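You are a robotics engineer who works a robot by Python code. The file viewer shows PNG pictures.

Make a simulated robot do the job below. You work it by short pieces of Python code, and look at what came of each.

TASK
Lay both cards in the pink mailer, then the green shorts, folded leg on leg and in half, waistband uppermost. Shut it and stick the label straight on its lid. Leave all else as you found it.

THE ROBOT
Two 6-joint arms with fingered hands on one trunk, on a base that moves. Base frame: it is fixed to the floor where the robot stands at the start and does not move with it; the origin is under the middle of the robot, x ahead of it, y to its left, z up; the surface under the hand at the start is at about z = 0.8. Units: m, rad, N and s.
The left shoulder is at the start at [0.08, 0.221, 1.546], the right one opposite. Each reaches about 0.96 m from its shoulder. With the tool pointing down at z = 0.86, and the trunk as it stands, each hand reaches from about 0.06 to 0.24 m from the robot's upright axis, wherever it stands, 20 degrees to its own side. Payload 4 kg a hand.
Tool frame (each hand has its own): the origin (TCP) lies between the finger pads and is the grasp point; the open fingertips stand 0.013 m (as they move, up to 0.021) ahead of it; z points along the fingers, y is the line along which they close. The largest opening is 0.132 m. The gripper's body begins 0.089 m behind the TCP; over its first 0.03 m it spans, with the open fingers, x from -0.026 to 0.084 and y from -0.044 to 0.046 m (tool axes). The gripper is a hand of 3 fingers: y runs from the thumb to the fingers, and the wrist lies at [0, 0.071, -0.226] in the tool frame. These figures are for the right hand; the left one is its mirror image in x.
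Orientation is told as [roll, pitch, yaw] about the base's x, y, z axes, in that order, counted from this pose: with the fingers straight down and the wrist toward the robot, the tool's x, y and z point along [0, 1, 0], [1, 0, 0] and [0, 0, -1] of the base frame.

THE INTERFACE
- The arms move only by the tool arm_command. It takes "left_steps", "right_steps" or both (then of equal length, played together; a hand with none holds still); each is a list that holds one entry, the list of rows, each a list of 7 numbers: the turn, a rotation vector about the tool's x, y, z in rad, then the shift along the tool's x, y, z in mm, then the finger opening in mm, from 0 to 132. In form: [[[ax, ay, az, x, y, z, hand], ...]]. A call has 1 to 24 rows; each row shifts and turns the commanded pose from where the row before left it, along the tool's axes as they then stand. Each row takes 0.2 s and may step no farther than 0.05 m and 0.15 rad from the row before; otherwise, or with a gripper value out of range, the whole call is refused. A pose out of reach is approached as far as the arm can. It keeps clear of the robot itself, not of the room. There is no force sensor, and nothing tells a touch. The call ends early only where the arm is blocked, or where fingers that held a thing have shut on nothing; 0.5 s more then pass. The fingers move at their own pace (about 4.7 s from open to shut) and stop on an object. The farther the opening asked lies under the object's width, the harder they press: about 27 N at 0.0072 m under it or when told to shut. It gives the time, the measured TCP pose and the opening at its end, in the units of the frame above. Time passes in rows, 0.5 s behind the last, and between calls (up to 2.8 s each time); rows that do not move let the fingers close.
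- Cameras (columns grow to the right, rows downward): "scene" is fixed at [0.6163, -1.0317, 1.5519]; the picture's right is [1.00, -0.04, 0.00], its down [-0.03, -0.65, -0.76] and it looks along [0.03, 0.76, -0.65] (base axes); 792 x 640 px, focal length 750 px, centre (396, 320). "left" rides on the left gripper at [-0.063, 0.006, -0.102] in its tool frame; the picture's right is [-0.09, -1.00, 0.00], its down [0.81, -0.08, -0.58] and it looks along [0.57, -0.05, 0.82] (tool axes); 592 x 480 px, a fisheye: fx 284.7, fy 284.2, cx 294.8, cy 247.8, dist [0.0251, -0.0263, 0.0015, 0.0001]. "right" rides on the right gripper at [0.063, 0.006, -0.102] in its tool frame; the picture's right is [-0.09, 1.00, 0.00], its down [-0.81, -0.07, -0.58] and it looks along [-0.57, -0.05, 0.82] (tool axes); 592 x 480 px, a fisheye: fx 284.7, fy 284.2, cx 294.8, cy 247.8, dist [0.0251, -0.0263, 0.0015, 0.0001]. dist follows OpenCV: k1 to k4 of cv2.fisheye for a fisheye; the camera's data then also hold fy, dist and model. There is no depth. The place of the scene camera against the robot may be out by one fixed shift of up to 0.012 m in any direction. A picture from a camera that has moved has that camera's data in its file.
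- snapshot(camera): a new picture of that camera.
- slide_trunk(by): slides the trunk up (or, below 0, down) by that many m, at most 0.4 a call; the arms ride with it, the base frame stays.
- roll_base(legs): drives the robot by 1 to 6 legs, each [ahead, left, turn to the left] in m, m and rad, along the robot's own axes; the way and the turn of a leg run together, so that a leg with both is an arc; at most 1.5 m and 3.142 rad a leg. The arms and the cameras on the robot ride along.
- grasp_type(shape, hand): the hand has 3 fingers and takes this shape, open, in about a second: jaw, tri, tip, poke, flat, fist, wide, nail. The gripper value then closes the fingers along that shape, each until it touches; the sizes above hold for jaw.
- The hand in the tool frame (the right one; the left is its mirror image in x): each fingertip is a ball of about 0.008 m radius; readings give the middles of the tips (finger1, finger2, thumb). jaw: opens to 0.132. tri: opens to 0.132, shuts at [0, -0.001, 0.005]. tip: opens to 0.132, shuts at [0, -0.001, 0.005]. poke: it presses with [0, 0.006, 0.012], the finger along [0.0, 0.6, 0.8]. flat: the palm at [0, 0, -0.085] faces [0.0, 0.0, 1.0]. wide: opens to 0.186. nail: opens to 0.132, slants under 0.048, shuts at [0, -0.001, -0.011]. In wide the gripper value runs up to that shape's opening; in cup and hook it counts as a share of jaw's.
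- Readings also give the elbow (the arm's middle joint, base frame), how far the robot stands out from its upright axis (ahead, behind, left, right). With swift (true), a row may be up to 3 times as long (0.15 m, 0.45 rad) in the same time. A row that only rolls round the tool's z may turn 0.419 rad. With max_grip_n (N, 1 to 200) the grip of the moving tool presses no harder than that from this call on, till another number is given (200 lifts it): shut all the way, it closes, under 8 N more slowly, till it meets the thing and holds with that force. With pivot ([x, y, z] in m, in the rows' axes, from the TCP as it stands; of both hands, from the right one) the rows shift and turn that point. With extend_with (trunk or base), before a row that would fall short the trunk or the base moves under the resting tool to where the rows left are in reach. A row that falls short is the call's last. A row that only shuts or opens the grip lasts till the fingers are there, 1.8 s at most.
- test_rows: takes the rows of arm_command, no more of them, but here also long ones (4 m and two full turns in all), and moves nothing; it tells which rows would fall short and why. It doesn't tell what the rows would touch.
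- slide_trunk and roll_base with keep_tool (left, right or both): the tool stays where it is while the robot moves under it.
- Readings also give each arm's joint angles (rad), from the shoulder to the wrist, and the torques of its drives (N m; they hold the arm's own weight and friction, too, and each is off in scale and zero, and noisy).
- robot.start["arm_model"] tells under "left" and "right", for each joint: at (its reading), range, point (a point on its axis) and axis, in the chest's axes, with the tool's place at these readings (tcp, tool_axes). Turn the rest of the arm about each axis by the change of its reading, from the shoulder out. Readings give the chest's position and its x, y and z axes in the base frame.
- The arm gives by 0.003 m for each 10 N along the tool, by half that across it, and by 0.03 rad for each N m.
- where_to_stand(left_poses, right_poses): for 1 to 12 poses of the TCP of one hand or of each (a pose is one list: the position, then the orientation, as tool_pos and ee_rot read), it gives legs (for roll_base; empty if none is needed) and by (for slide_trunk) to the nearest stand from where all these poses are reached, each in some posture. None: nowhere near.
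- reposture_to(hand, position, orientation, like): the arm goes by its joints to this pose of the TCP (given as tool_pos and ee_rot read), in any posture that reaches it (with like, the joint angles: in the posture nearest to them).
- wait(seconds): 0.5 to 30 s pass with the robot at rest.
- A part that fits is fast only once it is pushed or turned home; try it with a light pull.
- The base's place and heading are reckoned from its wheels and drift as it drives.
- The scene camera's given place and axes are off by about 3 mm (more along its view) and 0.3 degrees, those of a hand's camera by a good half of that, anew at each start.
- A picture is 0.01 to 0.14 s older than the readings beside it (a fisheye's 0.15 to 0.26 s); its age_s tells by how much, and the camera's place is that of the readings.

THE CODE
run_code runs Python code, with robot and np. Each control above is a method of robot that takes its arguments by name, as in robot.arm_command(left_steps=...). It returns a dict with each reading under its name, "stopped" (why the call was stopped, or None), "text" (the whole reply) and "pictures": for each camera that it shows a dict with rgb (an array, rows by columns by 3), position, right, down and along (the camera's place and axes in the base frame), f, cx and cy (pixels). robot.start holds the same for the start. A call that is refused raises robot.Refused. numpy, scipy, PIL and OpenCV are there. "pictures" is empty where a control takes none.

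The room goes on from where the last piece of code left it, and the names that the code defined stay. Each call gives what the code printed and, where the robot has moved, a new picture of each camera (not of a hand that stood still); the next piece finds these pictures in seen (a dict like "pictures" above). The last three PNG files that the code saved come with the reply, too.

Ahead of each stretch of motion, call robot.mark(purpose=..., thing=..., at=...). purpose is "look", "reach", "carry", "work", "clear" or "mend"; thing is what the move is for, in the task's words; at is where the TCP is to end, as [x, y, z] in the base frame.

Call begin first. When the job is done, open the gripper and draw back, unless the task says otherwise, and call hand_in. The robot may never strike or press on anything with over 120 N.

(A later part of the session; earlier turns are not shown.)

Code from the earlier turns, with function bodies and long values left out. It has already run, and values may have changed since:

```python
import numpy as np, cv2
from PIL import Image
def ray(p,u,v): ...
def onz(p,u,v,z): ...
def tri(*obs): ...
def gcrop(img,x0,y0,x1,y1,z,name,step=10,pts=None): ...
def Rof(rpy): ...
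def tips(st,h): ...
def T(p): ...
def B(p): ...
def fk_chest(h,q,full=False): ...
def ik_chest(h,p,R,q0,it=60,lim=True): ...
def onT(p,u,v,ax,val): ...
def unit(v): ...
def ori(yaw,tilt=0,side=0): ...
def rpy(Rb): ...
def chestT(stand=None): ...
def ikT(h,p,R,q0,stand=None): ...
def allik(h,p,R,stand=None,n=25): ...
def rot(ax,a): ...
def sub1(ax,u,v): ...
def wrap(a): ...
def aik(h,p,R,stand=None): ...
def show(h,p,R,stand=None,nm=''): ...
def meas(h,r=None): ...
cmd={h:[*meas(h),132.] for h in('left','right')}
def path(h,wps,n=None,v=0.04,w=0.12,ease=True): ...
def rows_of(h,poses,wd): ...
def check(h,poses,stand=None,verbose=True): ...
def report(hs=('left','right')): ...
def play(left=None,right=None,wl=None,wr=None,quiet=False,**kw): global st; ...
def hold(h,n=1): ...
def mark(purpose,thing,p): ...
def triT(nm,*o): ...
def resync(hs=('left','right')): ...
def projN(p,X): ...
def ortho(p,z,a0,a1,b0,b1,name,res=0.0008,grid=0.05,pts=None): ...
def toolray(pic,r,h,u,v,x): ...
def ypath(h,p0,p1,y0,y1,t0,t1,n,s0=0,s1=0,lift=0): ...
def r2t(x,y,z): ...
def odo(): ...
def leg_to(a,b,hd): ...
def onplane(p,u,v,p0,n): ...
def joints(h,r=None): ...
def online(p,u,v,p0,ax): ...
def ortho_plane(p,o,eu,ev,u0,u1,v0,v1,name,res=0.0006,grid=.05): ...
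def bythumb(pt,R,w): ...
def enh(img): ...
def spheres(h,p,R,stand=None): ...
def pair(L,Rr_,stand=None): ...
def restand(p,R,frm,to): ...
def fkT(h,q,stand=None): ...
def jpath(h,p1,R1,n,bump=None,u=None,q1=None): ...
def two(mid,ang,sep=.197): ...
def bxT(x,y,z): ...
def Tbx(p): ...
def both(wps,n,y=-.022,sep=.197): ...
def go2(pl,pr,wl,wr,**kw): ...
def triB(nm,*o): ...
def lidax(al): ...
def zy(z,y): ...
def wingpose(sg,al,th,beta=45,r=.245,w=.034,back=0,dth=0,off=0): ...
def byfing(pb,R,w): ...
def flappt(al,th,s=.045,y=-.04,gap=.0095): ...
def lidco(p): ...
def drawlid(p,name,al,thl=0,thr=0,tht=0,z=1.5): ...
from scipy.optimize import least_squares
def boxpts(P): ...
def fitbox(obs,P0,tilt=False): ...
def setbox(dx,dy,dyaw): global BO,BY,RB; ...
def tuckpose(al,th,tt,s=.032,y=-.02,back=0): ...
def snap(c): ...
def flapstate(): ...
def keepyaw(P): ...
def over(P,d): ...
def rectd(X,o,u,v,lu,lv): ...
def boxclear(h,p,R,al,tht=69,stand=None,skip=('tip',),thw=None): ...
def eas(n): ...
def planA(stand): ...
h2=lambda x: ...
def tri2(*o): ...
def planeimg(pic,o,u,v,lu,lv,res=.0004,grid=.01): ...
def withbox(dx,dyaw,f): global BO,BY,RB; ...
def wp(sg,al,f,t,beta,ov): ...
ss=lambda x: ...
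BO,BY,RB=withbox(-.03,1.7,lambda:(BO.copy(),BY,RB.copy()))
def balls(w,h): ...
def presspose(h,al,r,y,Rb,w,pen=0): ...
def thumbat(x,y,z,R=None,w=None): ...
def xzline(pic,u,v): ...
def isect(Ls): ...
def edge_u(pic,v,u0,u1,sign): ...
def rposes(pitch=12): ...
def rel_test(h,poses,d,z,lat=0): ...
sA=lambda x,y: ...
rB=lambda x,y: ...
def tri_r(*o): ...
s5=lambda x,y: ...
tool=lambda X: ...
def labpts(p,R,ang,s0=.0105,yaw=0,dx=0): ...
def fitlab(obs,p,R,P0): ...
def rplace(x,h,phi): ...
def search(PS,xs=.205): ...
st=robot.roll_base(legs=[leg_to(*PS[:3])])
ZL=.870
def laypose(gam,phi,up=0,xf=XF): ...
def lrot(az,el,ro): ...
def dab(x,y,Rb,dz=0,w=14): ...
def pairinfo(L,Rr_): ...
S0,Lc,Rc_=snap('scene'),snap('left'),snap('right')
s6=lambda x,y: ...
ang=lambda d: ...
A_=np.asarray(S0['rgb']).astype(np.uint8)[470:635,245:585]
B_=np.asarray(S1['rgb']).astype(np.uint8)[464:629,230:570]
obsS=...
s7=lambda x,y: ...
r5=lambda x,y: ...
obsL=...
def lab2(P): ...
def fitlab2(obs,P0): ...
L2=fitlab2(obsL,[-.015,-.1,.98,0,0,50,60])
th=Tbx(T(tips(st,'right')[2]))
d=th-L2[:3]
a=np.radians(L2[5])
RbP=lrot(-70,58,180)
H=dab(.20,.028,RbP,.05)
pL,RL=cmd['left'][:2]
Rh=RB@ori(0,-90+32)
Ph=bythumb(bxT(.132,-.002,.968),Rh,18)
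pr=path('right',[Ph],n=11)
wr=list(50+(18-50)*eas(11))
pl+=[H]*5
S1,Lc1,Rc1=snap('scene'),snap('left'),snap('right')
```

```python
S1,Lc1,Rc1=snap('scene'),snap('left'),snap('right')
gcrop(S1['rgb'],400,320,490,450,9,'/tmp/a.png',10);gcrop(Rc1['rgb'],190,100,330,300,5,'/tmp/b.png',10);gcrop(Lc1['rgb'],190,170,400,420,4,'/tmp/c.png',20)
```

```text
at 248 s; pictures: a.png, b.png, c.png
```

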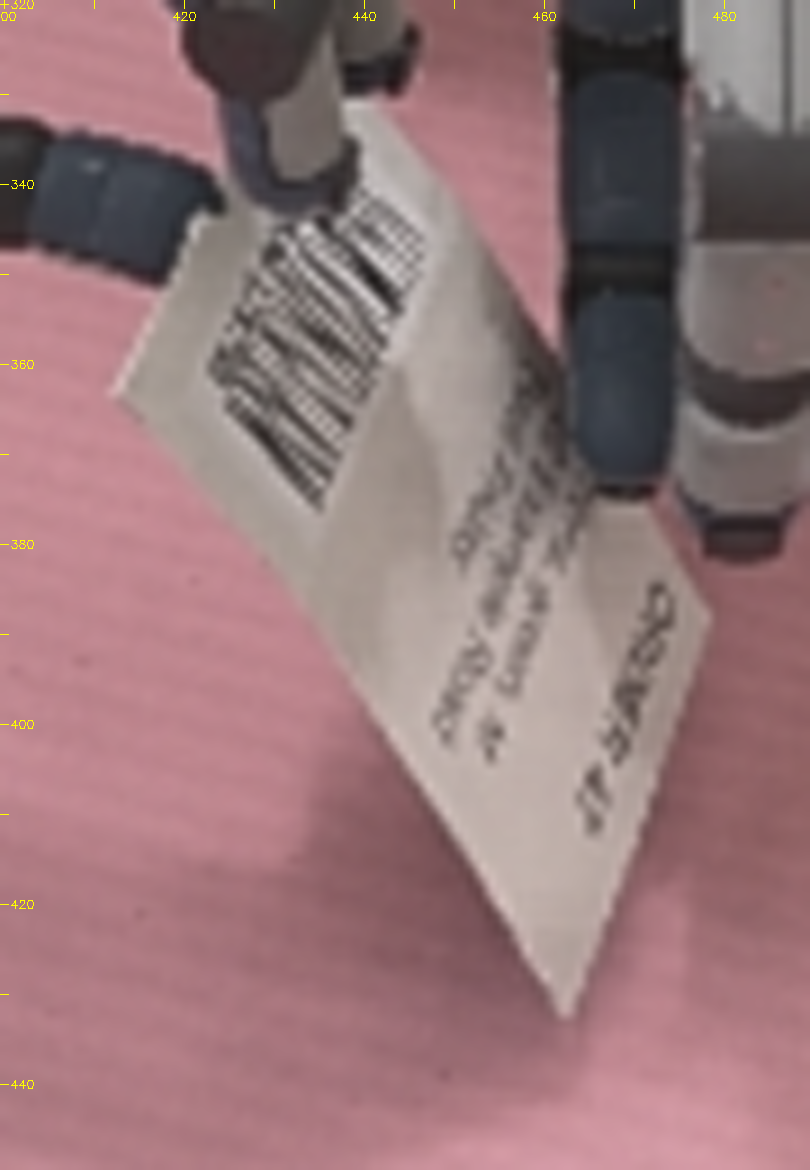

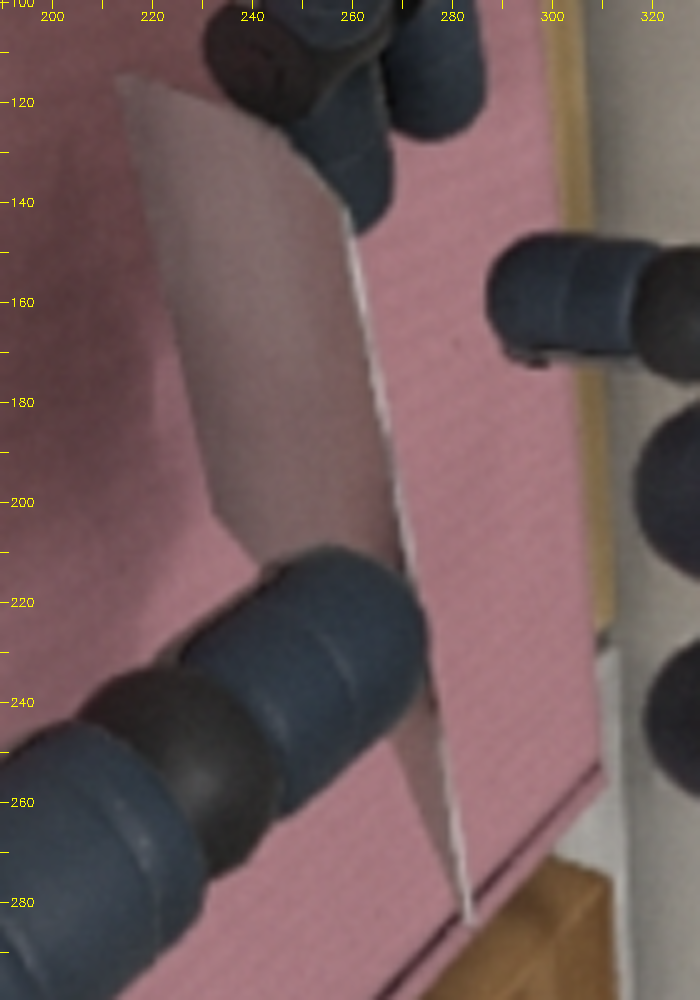

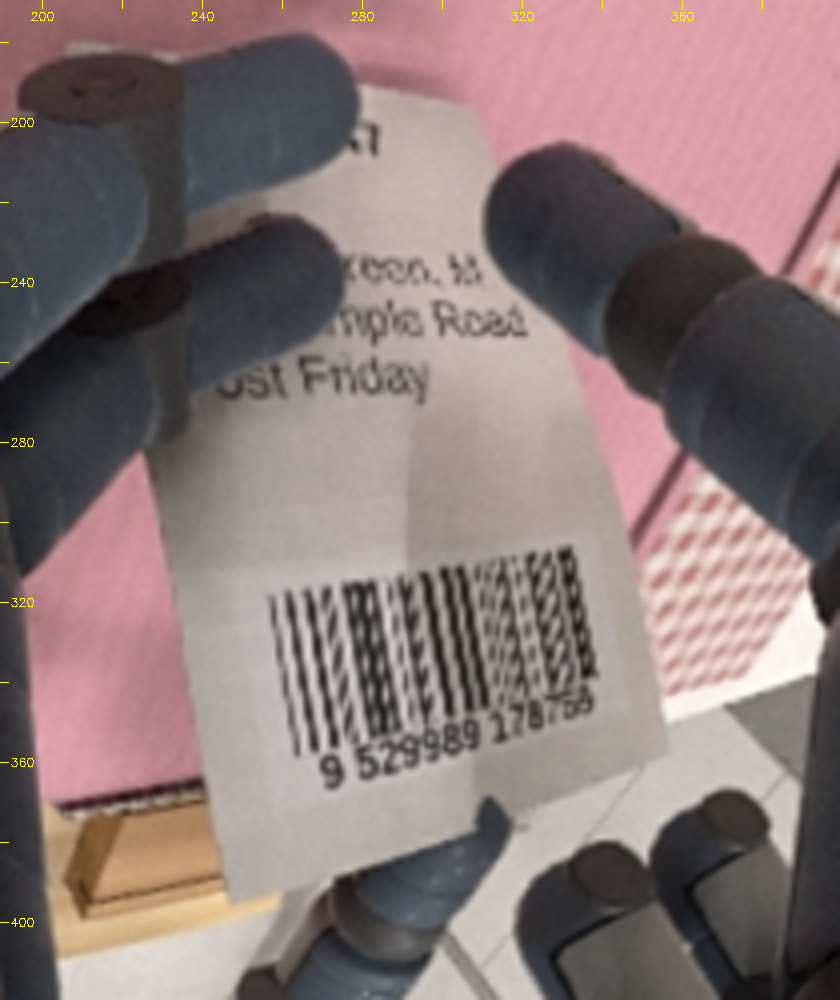

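```python
s9=lambda x,y:(400+x/9-.5,320+y/9-.5);r5=lambda x,y:(190+x/5-.5,100+y/5-.5);l4=lambda x,y:(190+x/4-.5,170+y/4-.5)
obsL=[(S1,0,1,*s9(112,392)),(S1,3,0,*s9(714,615)),(S1,3,1,*s9(565,1022)),(Rc1,3,0,*r5(115,76)),(Rc1,0,1,*r5(472,928)),(Rc1,0,0,*r5(345,205)),(Rc1,3,1,*r5(215,512)),(Lc1,0,0,*l4(228,903)),(Lc1,0,1,*l4(668,752)),(Lc1,3,1,*l4(478,106)),(Lc1,3,0,*l4(68,42))]
L2=fitlab2(obsL,[.14,0,.97,0,0,45,60]);print([[Tbx(q).round(4) for q in r] for r in lab2(L2)])
print(st['right_fingertips']);th=Tbx(T(tips(st,'right')[2]));d=th-L2[:3];a=np.radians(L2[5]);print('thumb',th.round(4),'along tab',d@[np.cos(a),0,-np.sin(a)],'normal',d@[np.sin(a),0,np.cos(a)],'y',d[1])
A_=np.asarray(seen['scene']['rgb']).astype(np.uint8)[300:460,360:520];B_=np.asarray(snap('scene')['rgb']).astype(np.uint8)[300:460,360:520]
Image.fromarray(cv2.resize(np.hstack([A_,B_]),None,fx=4,fy=4,interpolation=cv2.INTER_CUBIC)).save('/tmp/a.png')
```

```text
label [ 0.1396 -0.0031  0.9722  1.45    0.4107 46.9733 61.0293] [1.3 0.4 1.1 0.4 1.1 0.8 1.1 0.6 0.8 0.6 0.7]
[[array([0.1387, 0.0349, 0.9725]), array([ 0.1406, -0.0411,  0.9719])], [array([0.1646, 0.0357, 0.9447]), array([ 0.1665, -0.0402,  0.9442])], [array([0.183 , 0.0364, 0.9115]), array([ 0.1849, -0.0395,  0.9109])], [array([0.2014, 0.0371, 0.8782]), array([ 0.2033, -0.0388,  0.8777])]]
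[[0.0117, 0.0158, 0.0049], [-0.0123, 0.0158, 0.0057], [0.0, -0.0207, 0.0059]]
thumb [ 0.1331 -0.0021  0.9645] along tab 0.001178490806970448 normal -0.010009983500703095 y 0.0009555403331538187
at 248 s; pictures: a.png
```

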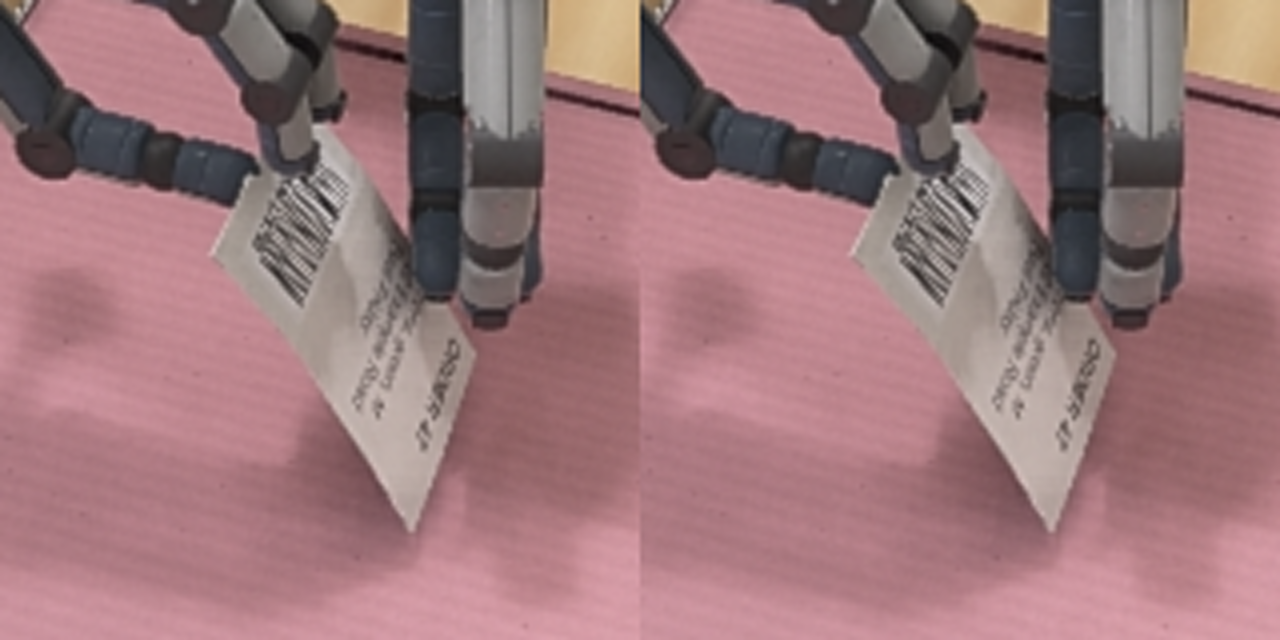

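```python
pR,RR=cmd['right'][:2];WR_=18
C0=Tbx(pR+RR@balls(WR_,'right')[2]);off0=C0-L2[:3];print(C0.round(4),off0.round(4))
XF=.221;Ry=lambda phi:RB@ori(-1.4,-90+phi)
def byN(N,phi): return bythumb(bxT(*(np.array(N)+off0)),Ry(phi),WR_)
pr=path('right',[byN([XF-.063,0,ZL+.101],32),byN([XF-.063,0,ZL+.094],32)],n=5)
for u in eas(12):
    a=np.radians(56.2+(14.2-56.2)*u);ch=.1131-.0055*ss((u-.6)/.4)
    pr.append(byN([XF-ch*np.cos(a),0,ZL+ch*np.sin(a)],32+14*ss((u-.25)/.75)))
H2=dab(.205,.07,RbP,.062);H3=dab(.195,.015,RbP,.04)
pl=path('left',[H2],n=4);sv=list(cmd['left']);cmd['left'][0]=H2[0];pl+=[H2]*6+path('left',[H3],n=7);cmd['left']=sv
print([round(pair(a,b)[0],3) for a,b in zip(pl,pr)]);print([round(boxclear('right',*P_,0,tht=90)['lid'][0],3) for P_ in pr])
mark('mend','label',pr[-1][0])
ok=go2(pl,pr,[14]*len(pl),[WR_]*len(pr))
gcrop(snap('scene')['rgb'],350,335,510,465,7,'/tmp/a.png',10)
```

```text
[ 0.132 -0.002  0.968] [-0.0076  0.0011 -0.0042]
[np.float64(0.029), np.float64(0.031), np.float64(0.037), np.float64(0.042), np.float64(0.043), np.float64(0.044), np.float64(0.046), np.float64(0.05), np.float64(0.053), np.float64(0.057), np.float64(0.057), np.float64(0.055), np.float64(0.051), np.float64(0.047), np.float64(0.044), np.float64(0.043), np.float64(0.041)]
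[0.091, 0.091, 0.09, 0.087, 0.083, 0.081, 0.078, 0.072, 0.067, 0.062, 0.058, 0.053, 0.048, 0.042, 0.036, 0.031, 0.028]
left n 17 min margin 1.06 maxD 0.652 min elbow z 1.16 max dq 0.04 j6 range -0.83 -0.69 end [-0.24  0.34  1.09  1.25 -0.69  1.73]
right n 17 min margin 0.46 maxD 0.582 min elbow z 1.14 max dq 0.04 j6 range -1.55 -1.38 end [-0.3   0.13  1.47 -0.   -1.54  0.03]
clear 0.029
left p [ 0.8408 -0.0673  0.9294] err [ 0.5 -0.5 -0.8] roterr [-0.002 -0.002  0.   ] w 0.0135 q [-0.24  0.33  1.11  1.24 -0.69  1.74] tq [-0.01, 17.28, 1.13, 9.29, 0.52, 0.35, -0.12]
right p [ 0.7609 -0.0737  0.908 ] err [-0.3  0.4  0.4] roterr [-0.     0.003 -0.001] w 0.0182 q [-0.3   0.12  1.49 -0.   -1.54  0.03] tq [-0.73, 13.83, 0.7, 5.79, 0.09, 0.26, 0.01]
t 252.2 stopped None chest [0.21  0.143 1.511]
at 252 s; pictures: scene, right, left, a.png
```

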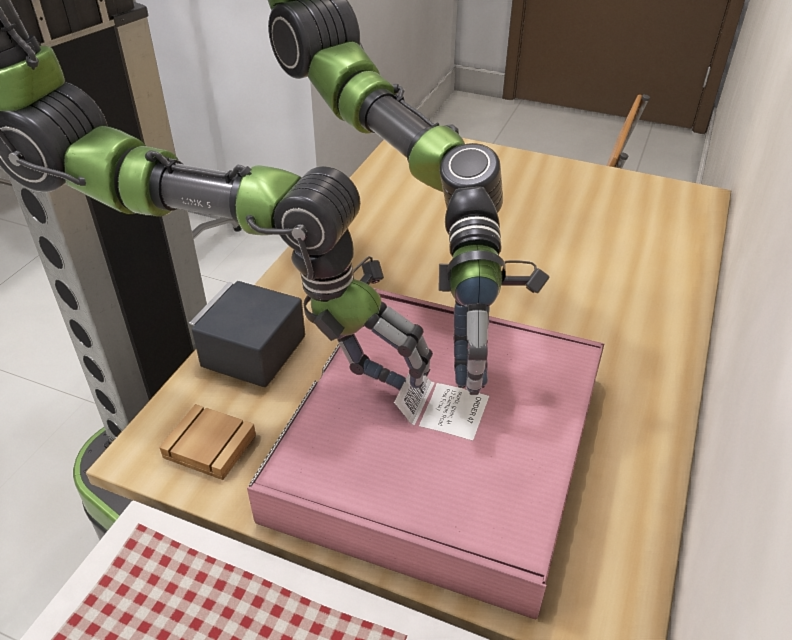

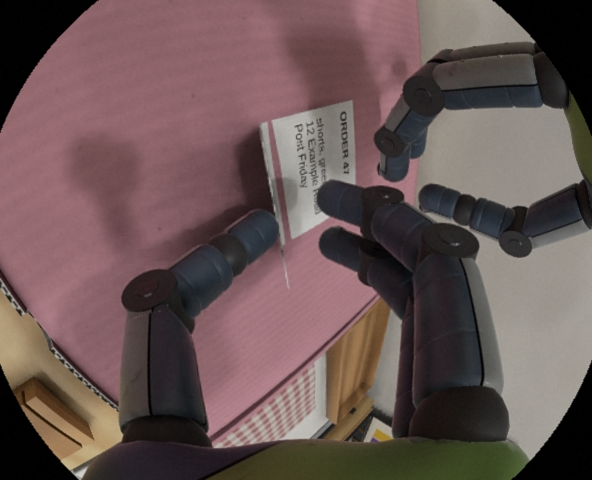

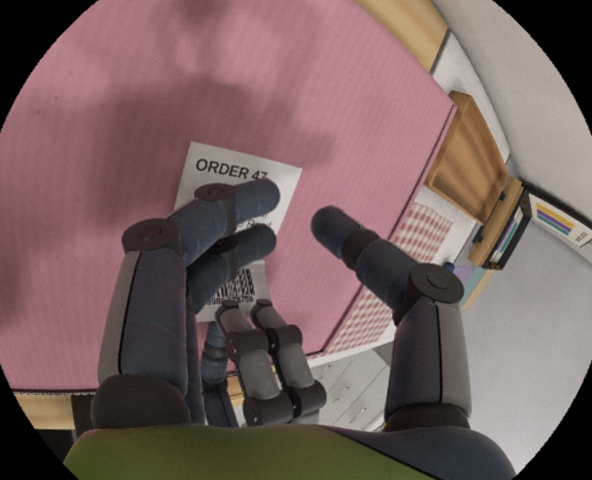

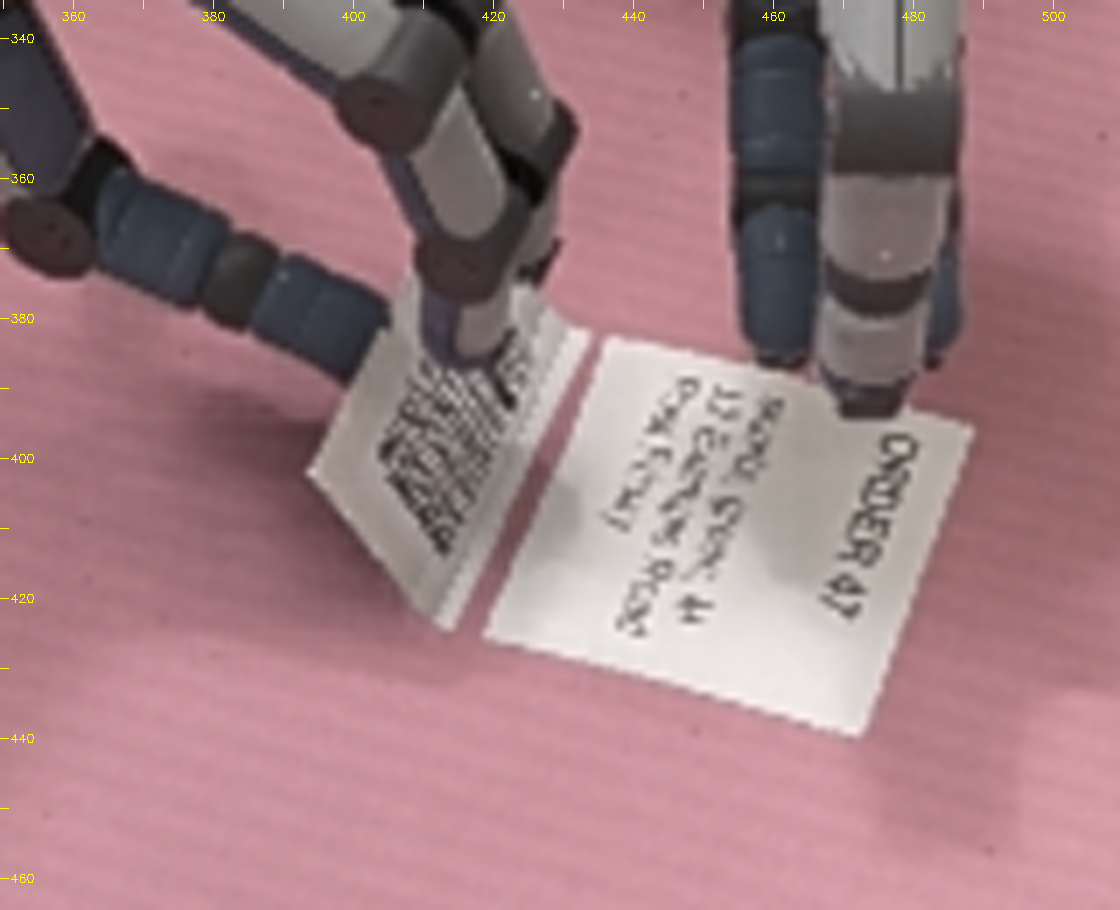

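```python
S1,Lc1,Rc1=snap('scene'),snap('left'),snap('right');s7=lambda x,y:(350+x/7-.5,335+y/7-.5)
fl,fr,hr,hl,tr_,tl_=[Tbx(onT(S1,*s7(*q),2,.8700)) for q in[(975,428),(862,737),(483,636),(606,337),(448,632),(592,330)]]
print('scene',fl.round(4),fr.round(4),hr.round(4),hl.round(4),tr_.round(4),tl_.round(4))
print('far edge',ang(fl-fr)-90,'right edge',ang(fr-hr),'left edge',ang(fl-hl),'hinge',ang(hl-hr)-90)
fl2,fr2=[Tbx(onT(Lc1,*q,2,.87)) for q in[(191.5,141),(302,168.5)]];print('left cam',fl2.round(4),fr2.round(4),ang(fl2-fr2)-90)
a_,b_,c_,d_=[Tbx(onT(S1,u,v,2,.869)) for u,v in[(248.5,486.5),(547,584),(603.5,343),(373.5,290)]];print('box edges',ang(b_-a_),ang(c_-b_)-90,ang(d_-a_)-90,a_,b_)
print('nearR',Tbx(tri2((S1,*s7(305,472)),(Rc1,289,290))).round(4),'thumb',Tbx(T(tips(st,'right')[2])).round(4),st['right_fingertips'])
gcrop(Rc1['rgb'],220,90,380,300,5,'/tmp/b.png',10);gcrop(Lc1['rgb'],170,240,330,400,6,'/tmp/c.png',10)
```

```text
scene [0.2147 0.0362 0.87  ] [ 0.2156 -0.0391  0.87  ] [ 0.1488 -0.0403  0.87  ] [0.1462 0.0346 0.87  ] [ 0.1429 -0.0416  0.87  ] [0.1433 0.0354 0.87  ]
far edge 0.6700000000000017 right edge 1.06 left edge 1.3 hinge 1.9500000000000028
left cam [0.2152 0.0396 0.87  ] [ 0.2163 -0.0346  0.87  ] 0.8199999999999932
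box edges -0.05 0.29999999999999716 -0.030000000000001137 [ 0.0016 -0.1895  0.869 ] [ 0.3354 -0.1897  0.869 ]
nearR [ 0.1168 -0.04    0.8986] thumb [0.1089 0.0015 0.8935] [[0.0119, 0.017, 0.0052], [-0.0117, 0.0166, 0.0048], [0.0, -0.0173, 0.0035]]
at 252 s; pictures: b.png, c.png
```

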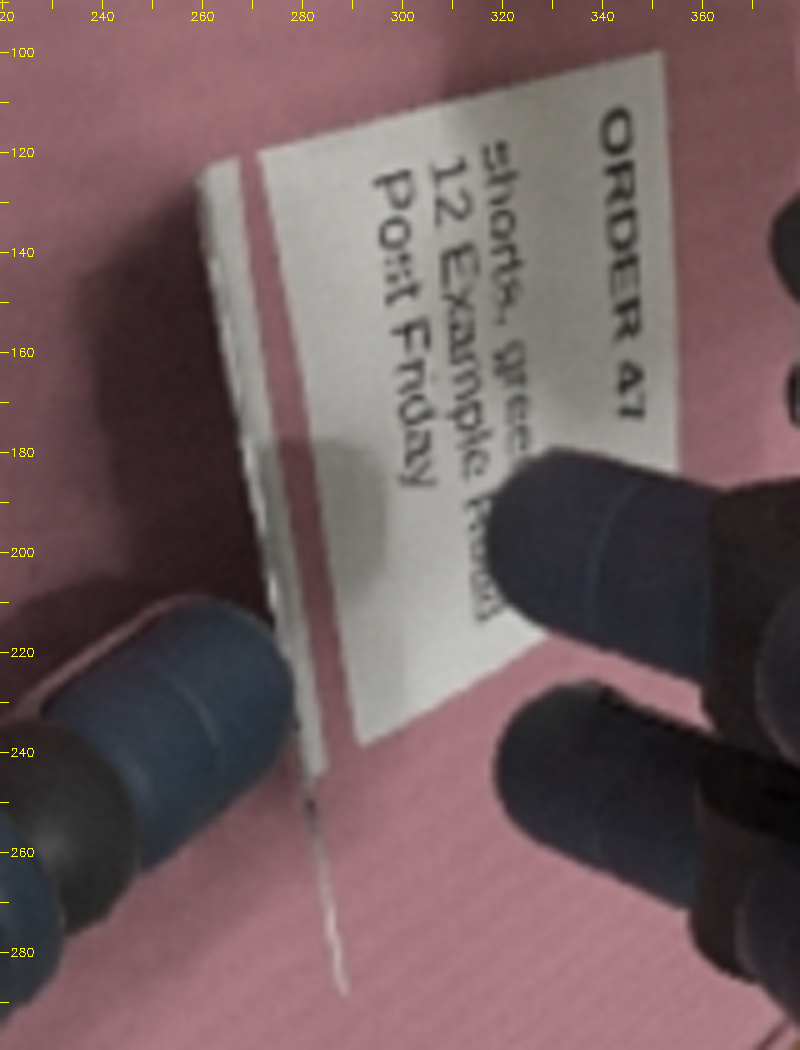

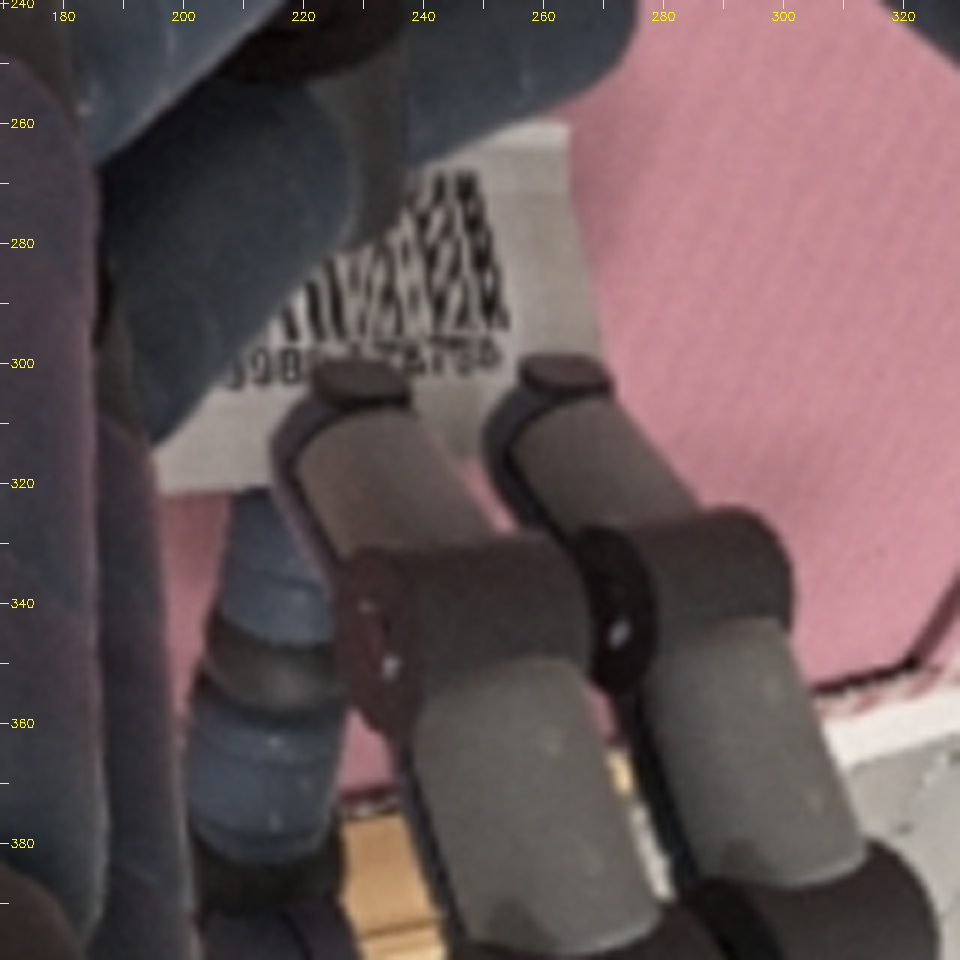

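```python
XP=.178
pl=path('left',[dab(XP+.003,.003,RbP,.018),dab(XP,0,RbP,.005)],v=.016,ease=False)+[dab(XP,0,RbP,z) for z in(-.001,-.006,-.010,-.012,-.012,-.012)]
print(pairinfo(pl[-1],tuple(cmd['right'][:2])));check('left',pl)
mark('work','label',pl[-1][0]);play(left=pl,wl=14)
Cs=Tbx(cmd['right'][0]+cmd['right'][1]@balls(WR_,'right')[2]);print(Cs)
def thumbB(C,phi): return bythumb(bxT(*C),Ry(phi),WR_)
pr=[]
for u in eas(6):
    a0_,a1_=np.radians(52),np.radians(52-17*u);pr.append(thumbB(Cs+.038*np.array([np.cos(a0_)-np.cos(a1_),0,np.sin(a1_)-np.sin(a0_)])+[-.002*u,0,0],46+7*u))
print(pairinfo(pl[-1],pr[-1]));check('right',pr)
gcrop(snap('scene')['rgb'],350,335,510,465,5,'/tmp/b.png',10)
if not st['stopped']:
    mark('mend','label',pr[-1][0]);play(right=pr,wr=WR_);report(('left',));print(st['right_fingertips'])
gcrop(snap('scene')['rgb'],350,335,510,465,7,'/tmp/a.png',10)
```

```text
[('back', 'kf', -0.004), ('palm', 'kf', -0.0), ('kf', 'tip', 0.016)]
left n 9 min margin 0.83 maxD 0.683 min elbow z 1.17 max dq 0.08 j6 range -0.66 -0.61 end [-0.28  0.38  0.87  1.48 -0.61  1.45]
left p [ 0.8251 -0.0826  0.8861] err [ 1.3 -0.3  7.9] roterr [ 0.    -0.004  0.002] w 0.0125 q [-0.28  0.37  0.91  1.44 -0.61  1.5 ] tq [0.63, 8.25, 1.11, 1.52, -1.38, 0.85, -0.36]
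t 254.7 stopped None chest [0.206 0.144 1.511]
[0.1091 0.0011 0.8922]
[('back', 'kf', 0.0), ('palm', 'kf', 0.002), ('back', 'palm', 0.019)]
right n 6 min margin 0.36 maxD 0.598 min elbow z 1.15 max dq 0.03 j6 range -1.65 -1.54 end [-0.3   0.19  1.4   0.   -1.65  0.02]
right p [ 0.7541 -0.0736  0.8983] err [0.7 0.8 0.2] roterr [ 0.002 -0.    -0.002] w 0.0164 q [-0.3   0.19  1.41  0.   -1.65  0.03] tq [-1.24, 14.88, 0.87, 6.03, 0.07, 0.13, 0.1]
t 257.3 stopped None chest [0.206 0.143 1.511]
left p [ 0.8262 -0.0852  0.889 ] err [ 2.4 -2.9 10.8] roterr [ 0.003 -0.004  0.002] w 0.0135 q [-0.28  0.37  0.92  1.44 -0.61  1.51] tq [2.76, 3.42, 1.23, -1.95, -2.22, 1.03, -0.42]
t 257.3 stopped None chest [0.206 0.143 1.511]
[[0.0119, 0.017, 0.0052], [-0.0117, 0.0166, 0.0048], [-0.0002, -0.018, 0.0048]]
at 257 s; pictures: scene, right, left, b.png, a.png
```

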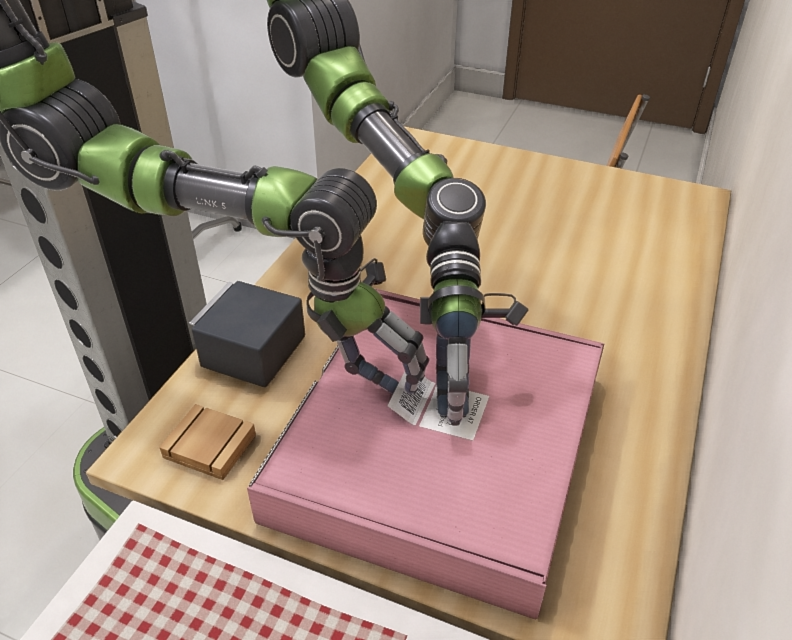

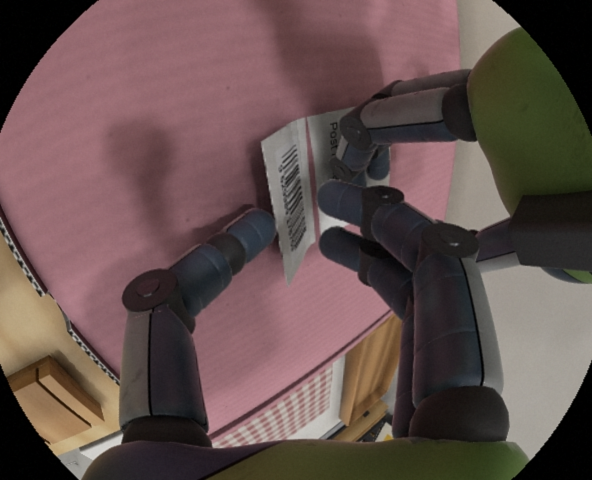

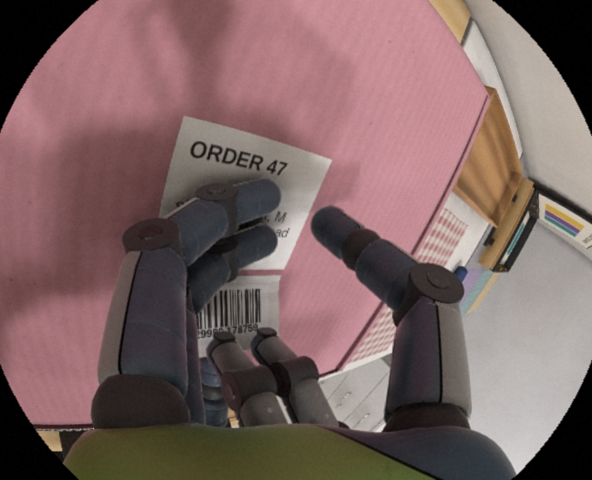

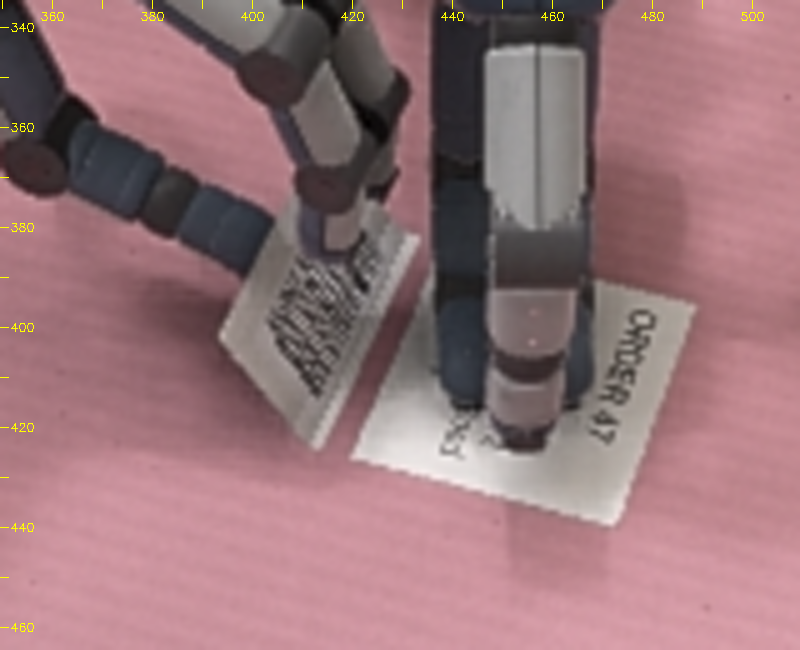

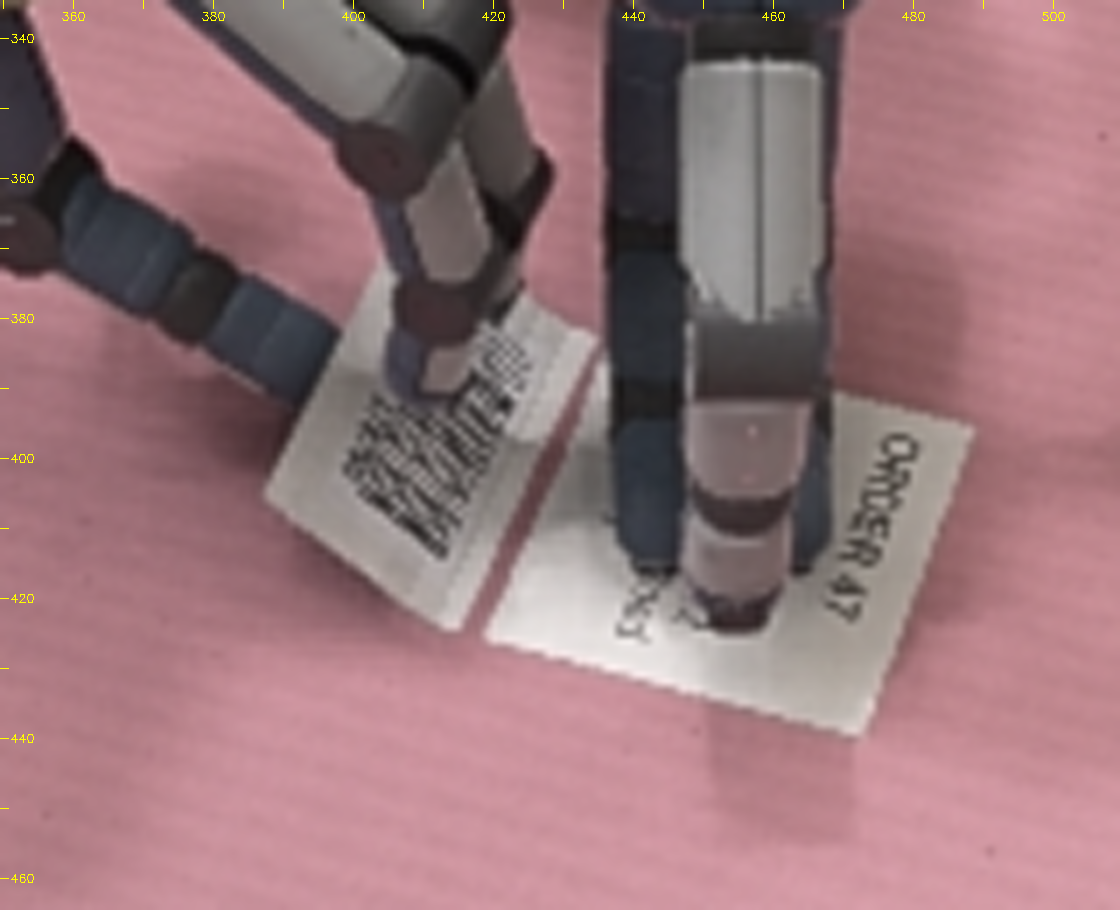

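```python
pR,RR=cmd['right'][:2];pr=[(pR-RB[:,0]*.006*u,RR) for u in(.3,.7,1)]
mark('clear','label',pr[-1][0]);play(right=pr,wr=WR_);report(('left',));print(st['right_fingertips'])
gcrop(snap('scene')['rgb'],350,335,510,465,7,'/tmp/a.png',10);gcrop(snap('right')['rgb'],200,100,360,300,4,'/tmp/b.png',10)
```

```text
right p [ 0.7484 -0.074   0.8983] err [1.  0.6 0.2] roterr [-0.    -0.    -0.002] w 0.0164 q [-0.3   0.17  1.43  0.   -1.66  0.02] tq [-1.59, 13.75, 0.67, 6.24, 0.14, -0.06, 0.07]
t 258.1 stopped None chest [0.206 0.143 1.511]
left p [ 0.8263 -0.0853  0.8891] err [ 2.5 -3.  10.9] roterr [ 0.003 -0.004  0.002] w 0.0135 q [-0.28  0.37  0.91  1.44 -0.61  1.51] tq [2.51, 3.29, 1.18, -1.7, -2.11, 1.1, -0.48]
t 258.1 stopped None chest [0.206 0.143 1.511]
[[0.0119, 0.017, 0.0052], [-0.0117, 0.0166, 0.0048], [-0.0002, -0.018, 0.0048]]
at 258 s; pictures: scene, right, a.png, b.png
```

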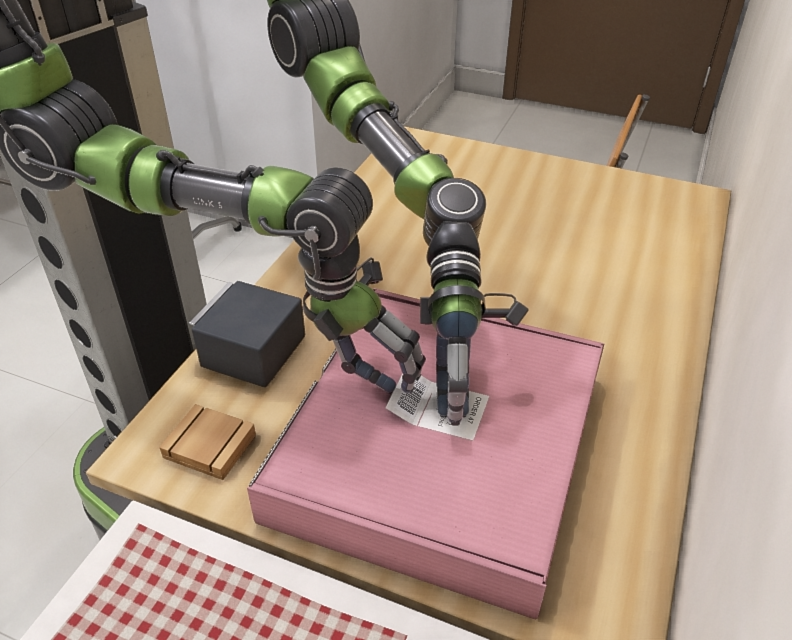

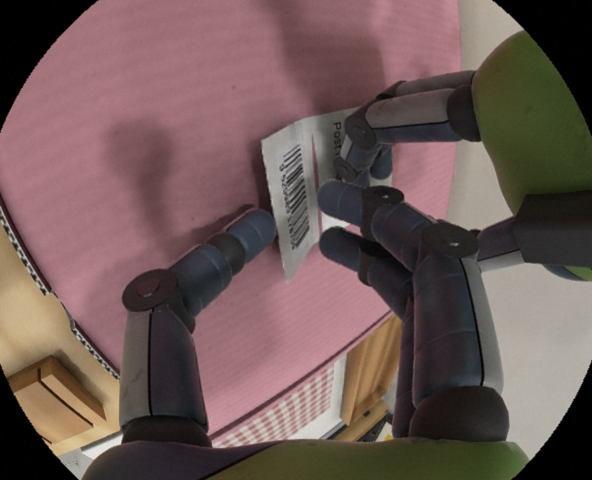

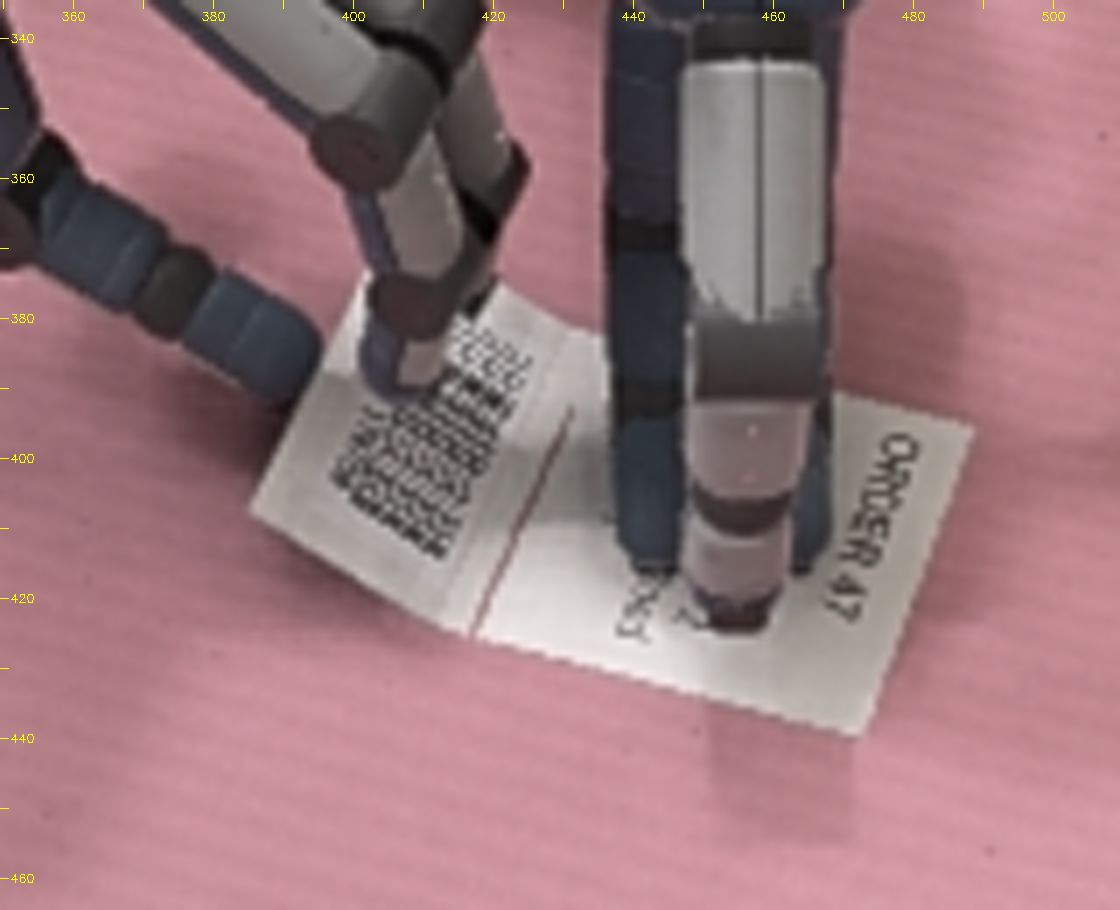

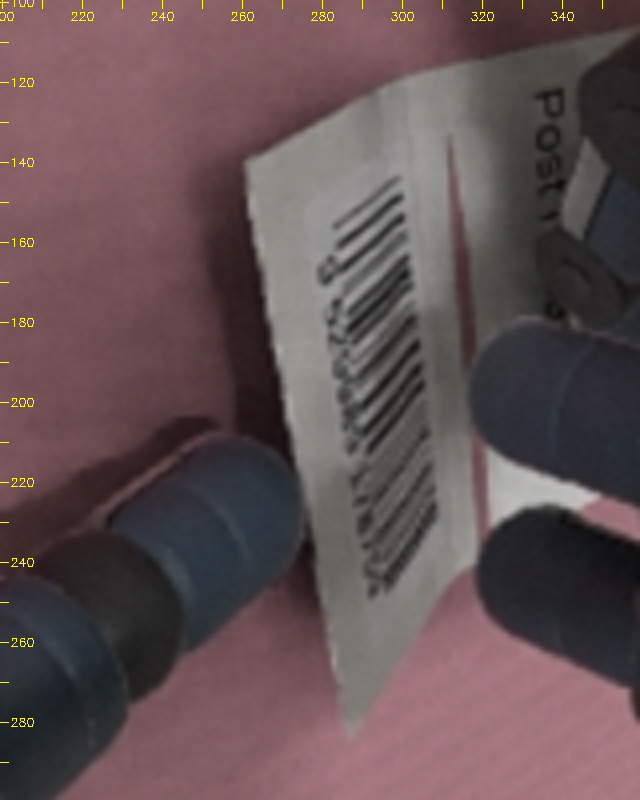

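```python
pR,RR=cmd['right'][:2];pr=[(pR-RB[:,0]*.014*u,RR) for u in(.2,.5,.8,1)]
mark('clear','label',pr[-1][0]);play(right=pr,wr=WR_);report(('left',))
gcrop(snap('scene')['rgb'],350,335,510,465,7,'/tmp/a.png',10);gcrop(snap('right')['rgb'],200,100,360,300,4,'/tmp/b.png',10)
```

```text
right p [ 0.734  -0.0742  0.8981] err [0.7 0.9 0. ] roterr [ 0.002 -0.    -0.002] w 0.0164 q [-0.3   0.13  1.48  0.   -1.67  0.03] tq [-0.61, 12.91, 1.06, 6.49, 0.1, -0.01, 0.08]
t 259.5 stopped None chest [0.206 0.144 1.511]
left p [ 0.8263 -0.0853  0.8891] err [ 2.5 -3.  10.9] roterr [ 0.003 -0.004  0.002] w 0.0135 q [-0.28  0.37  0.91  1.44 -0.61  1.51] tq [2.4, 2.61, 1.18, -1.26, -2.16, 1.19, -0.44]
t 259.5 stopped None chest [0.206 0.144 1.511]
at 259 s; pictures: scene, right, a.png, b.png
```

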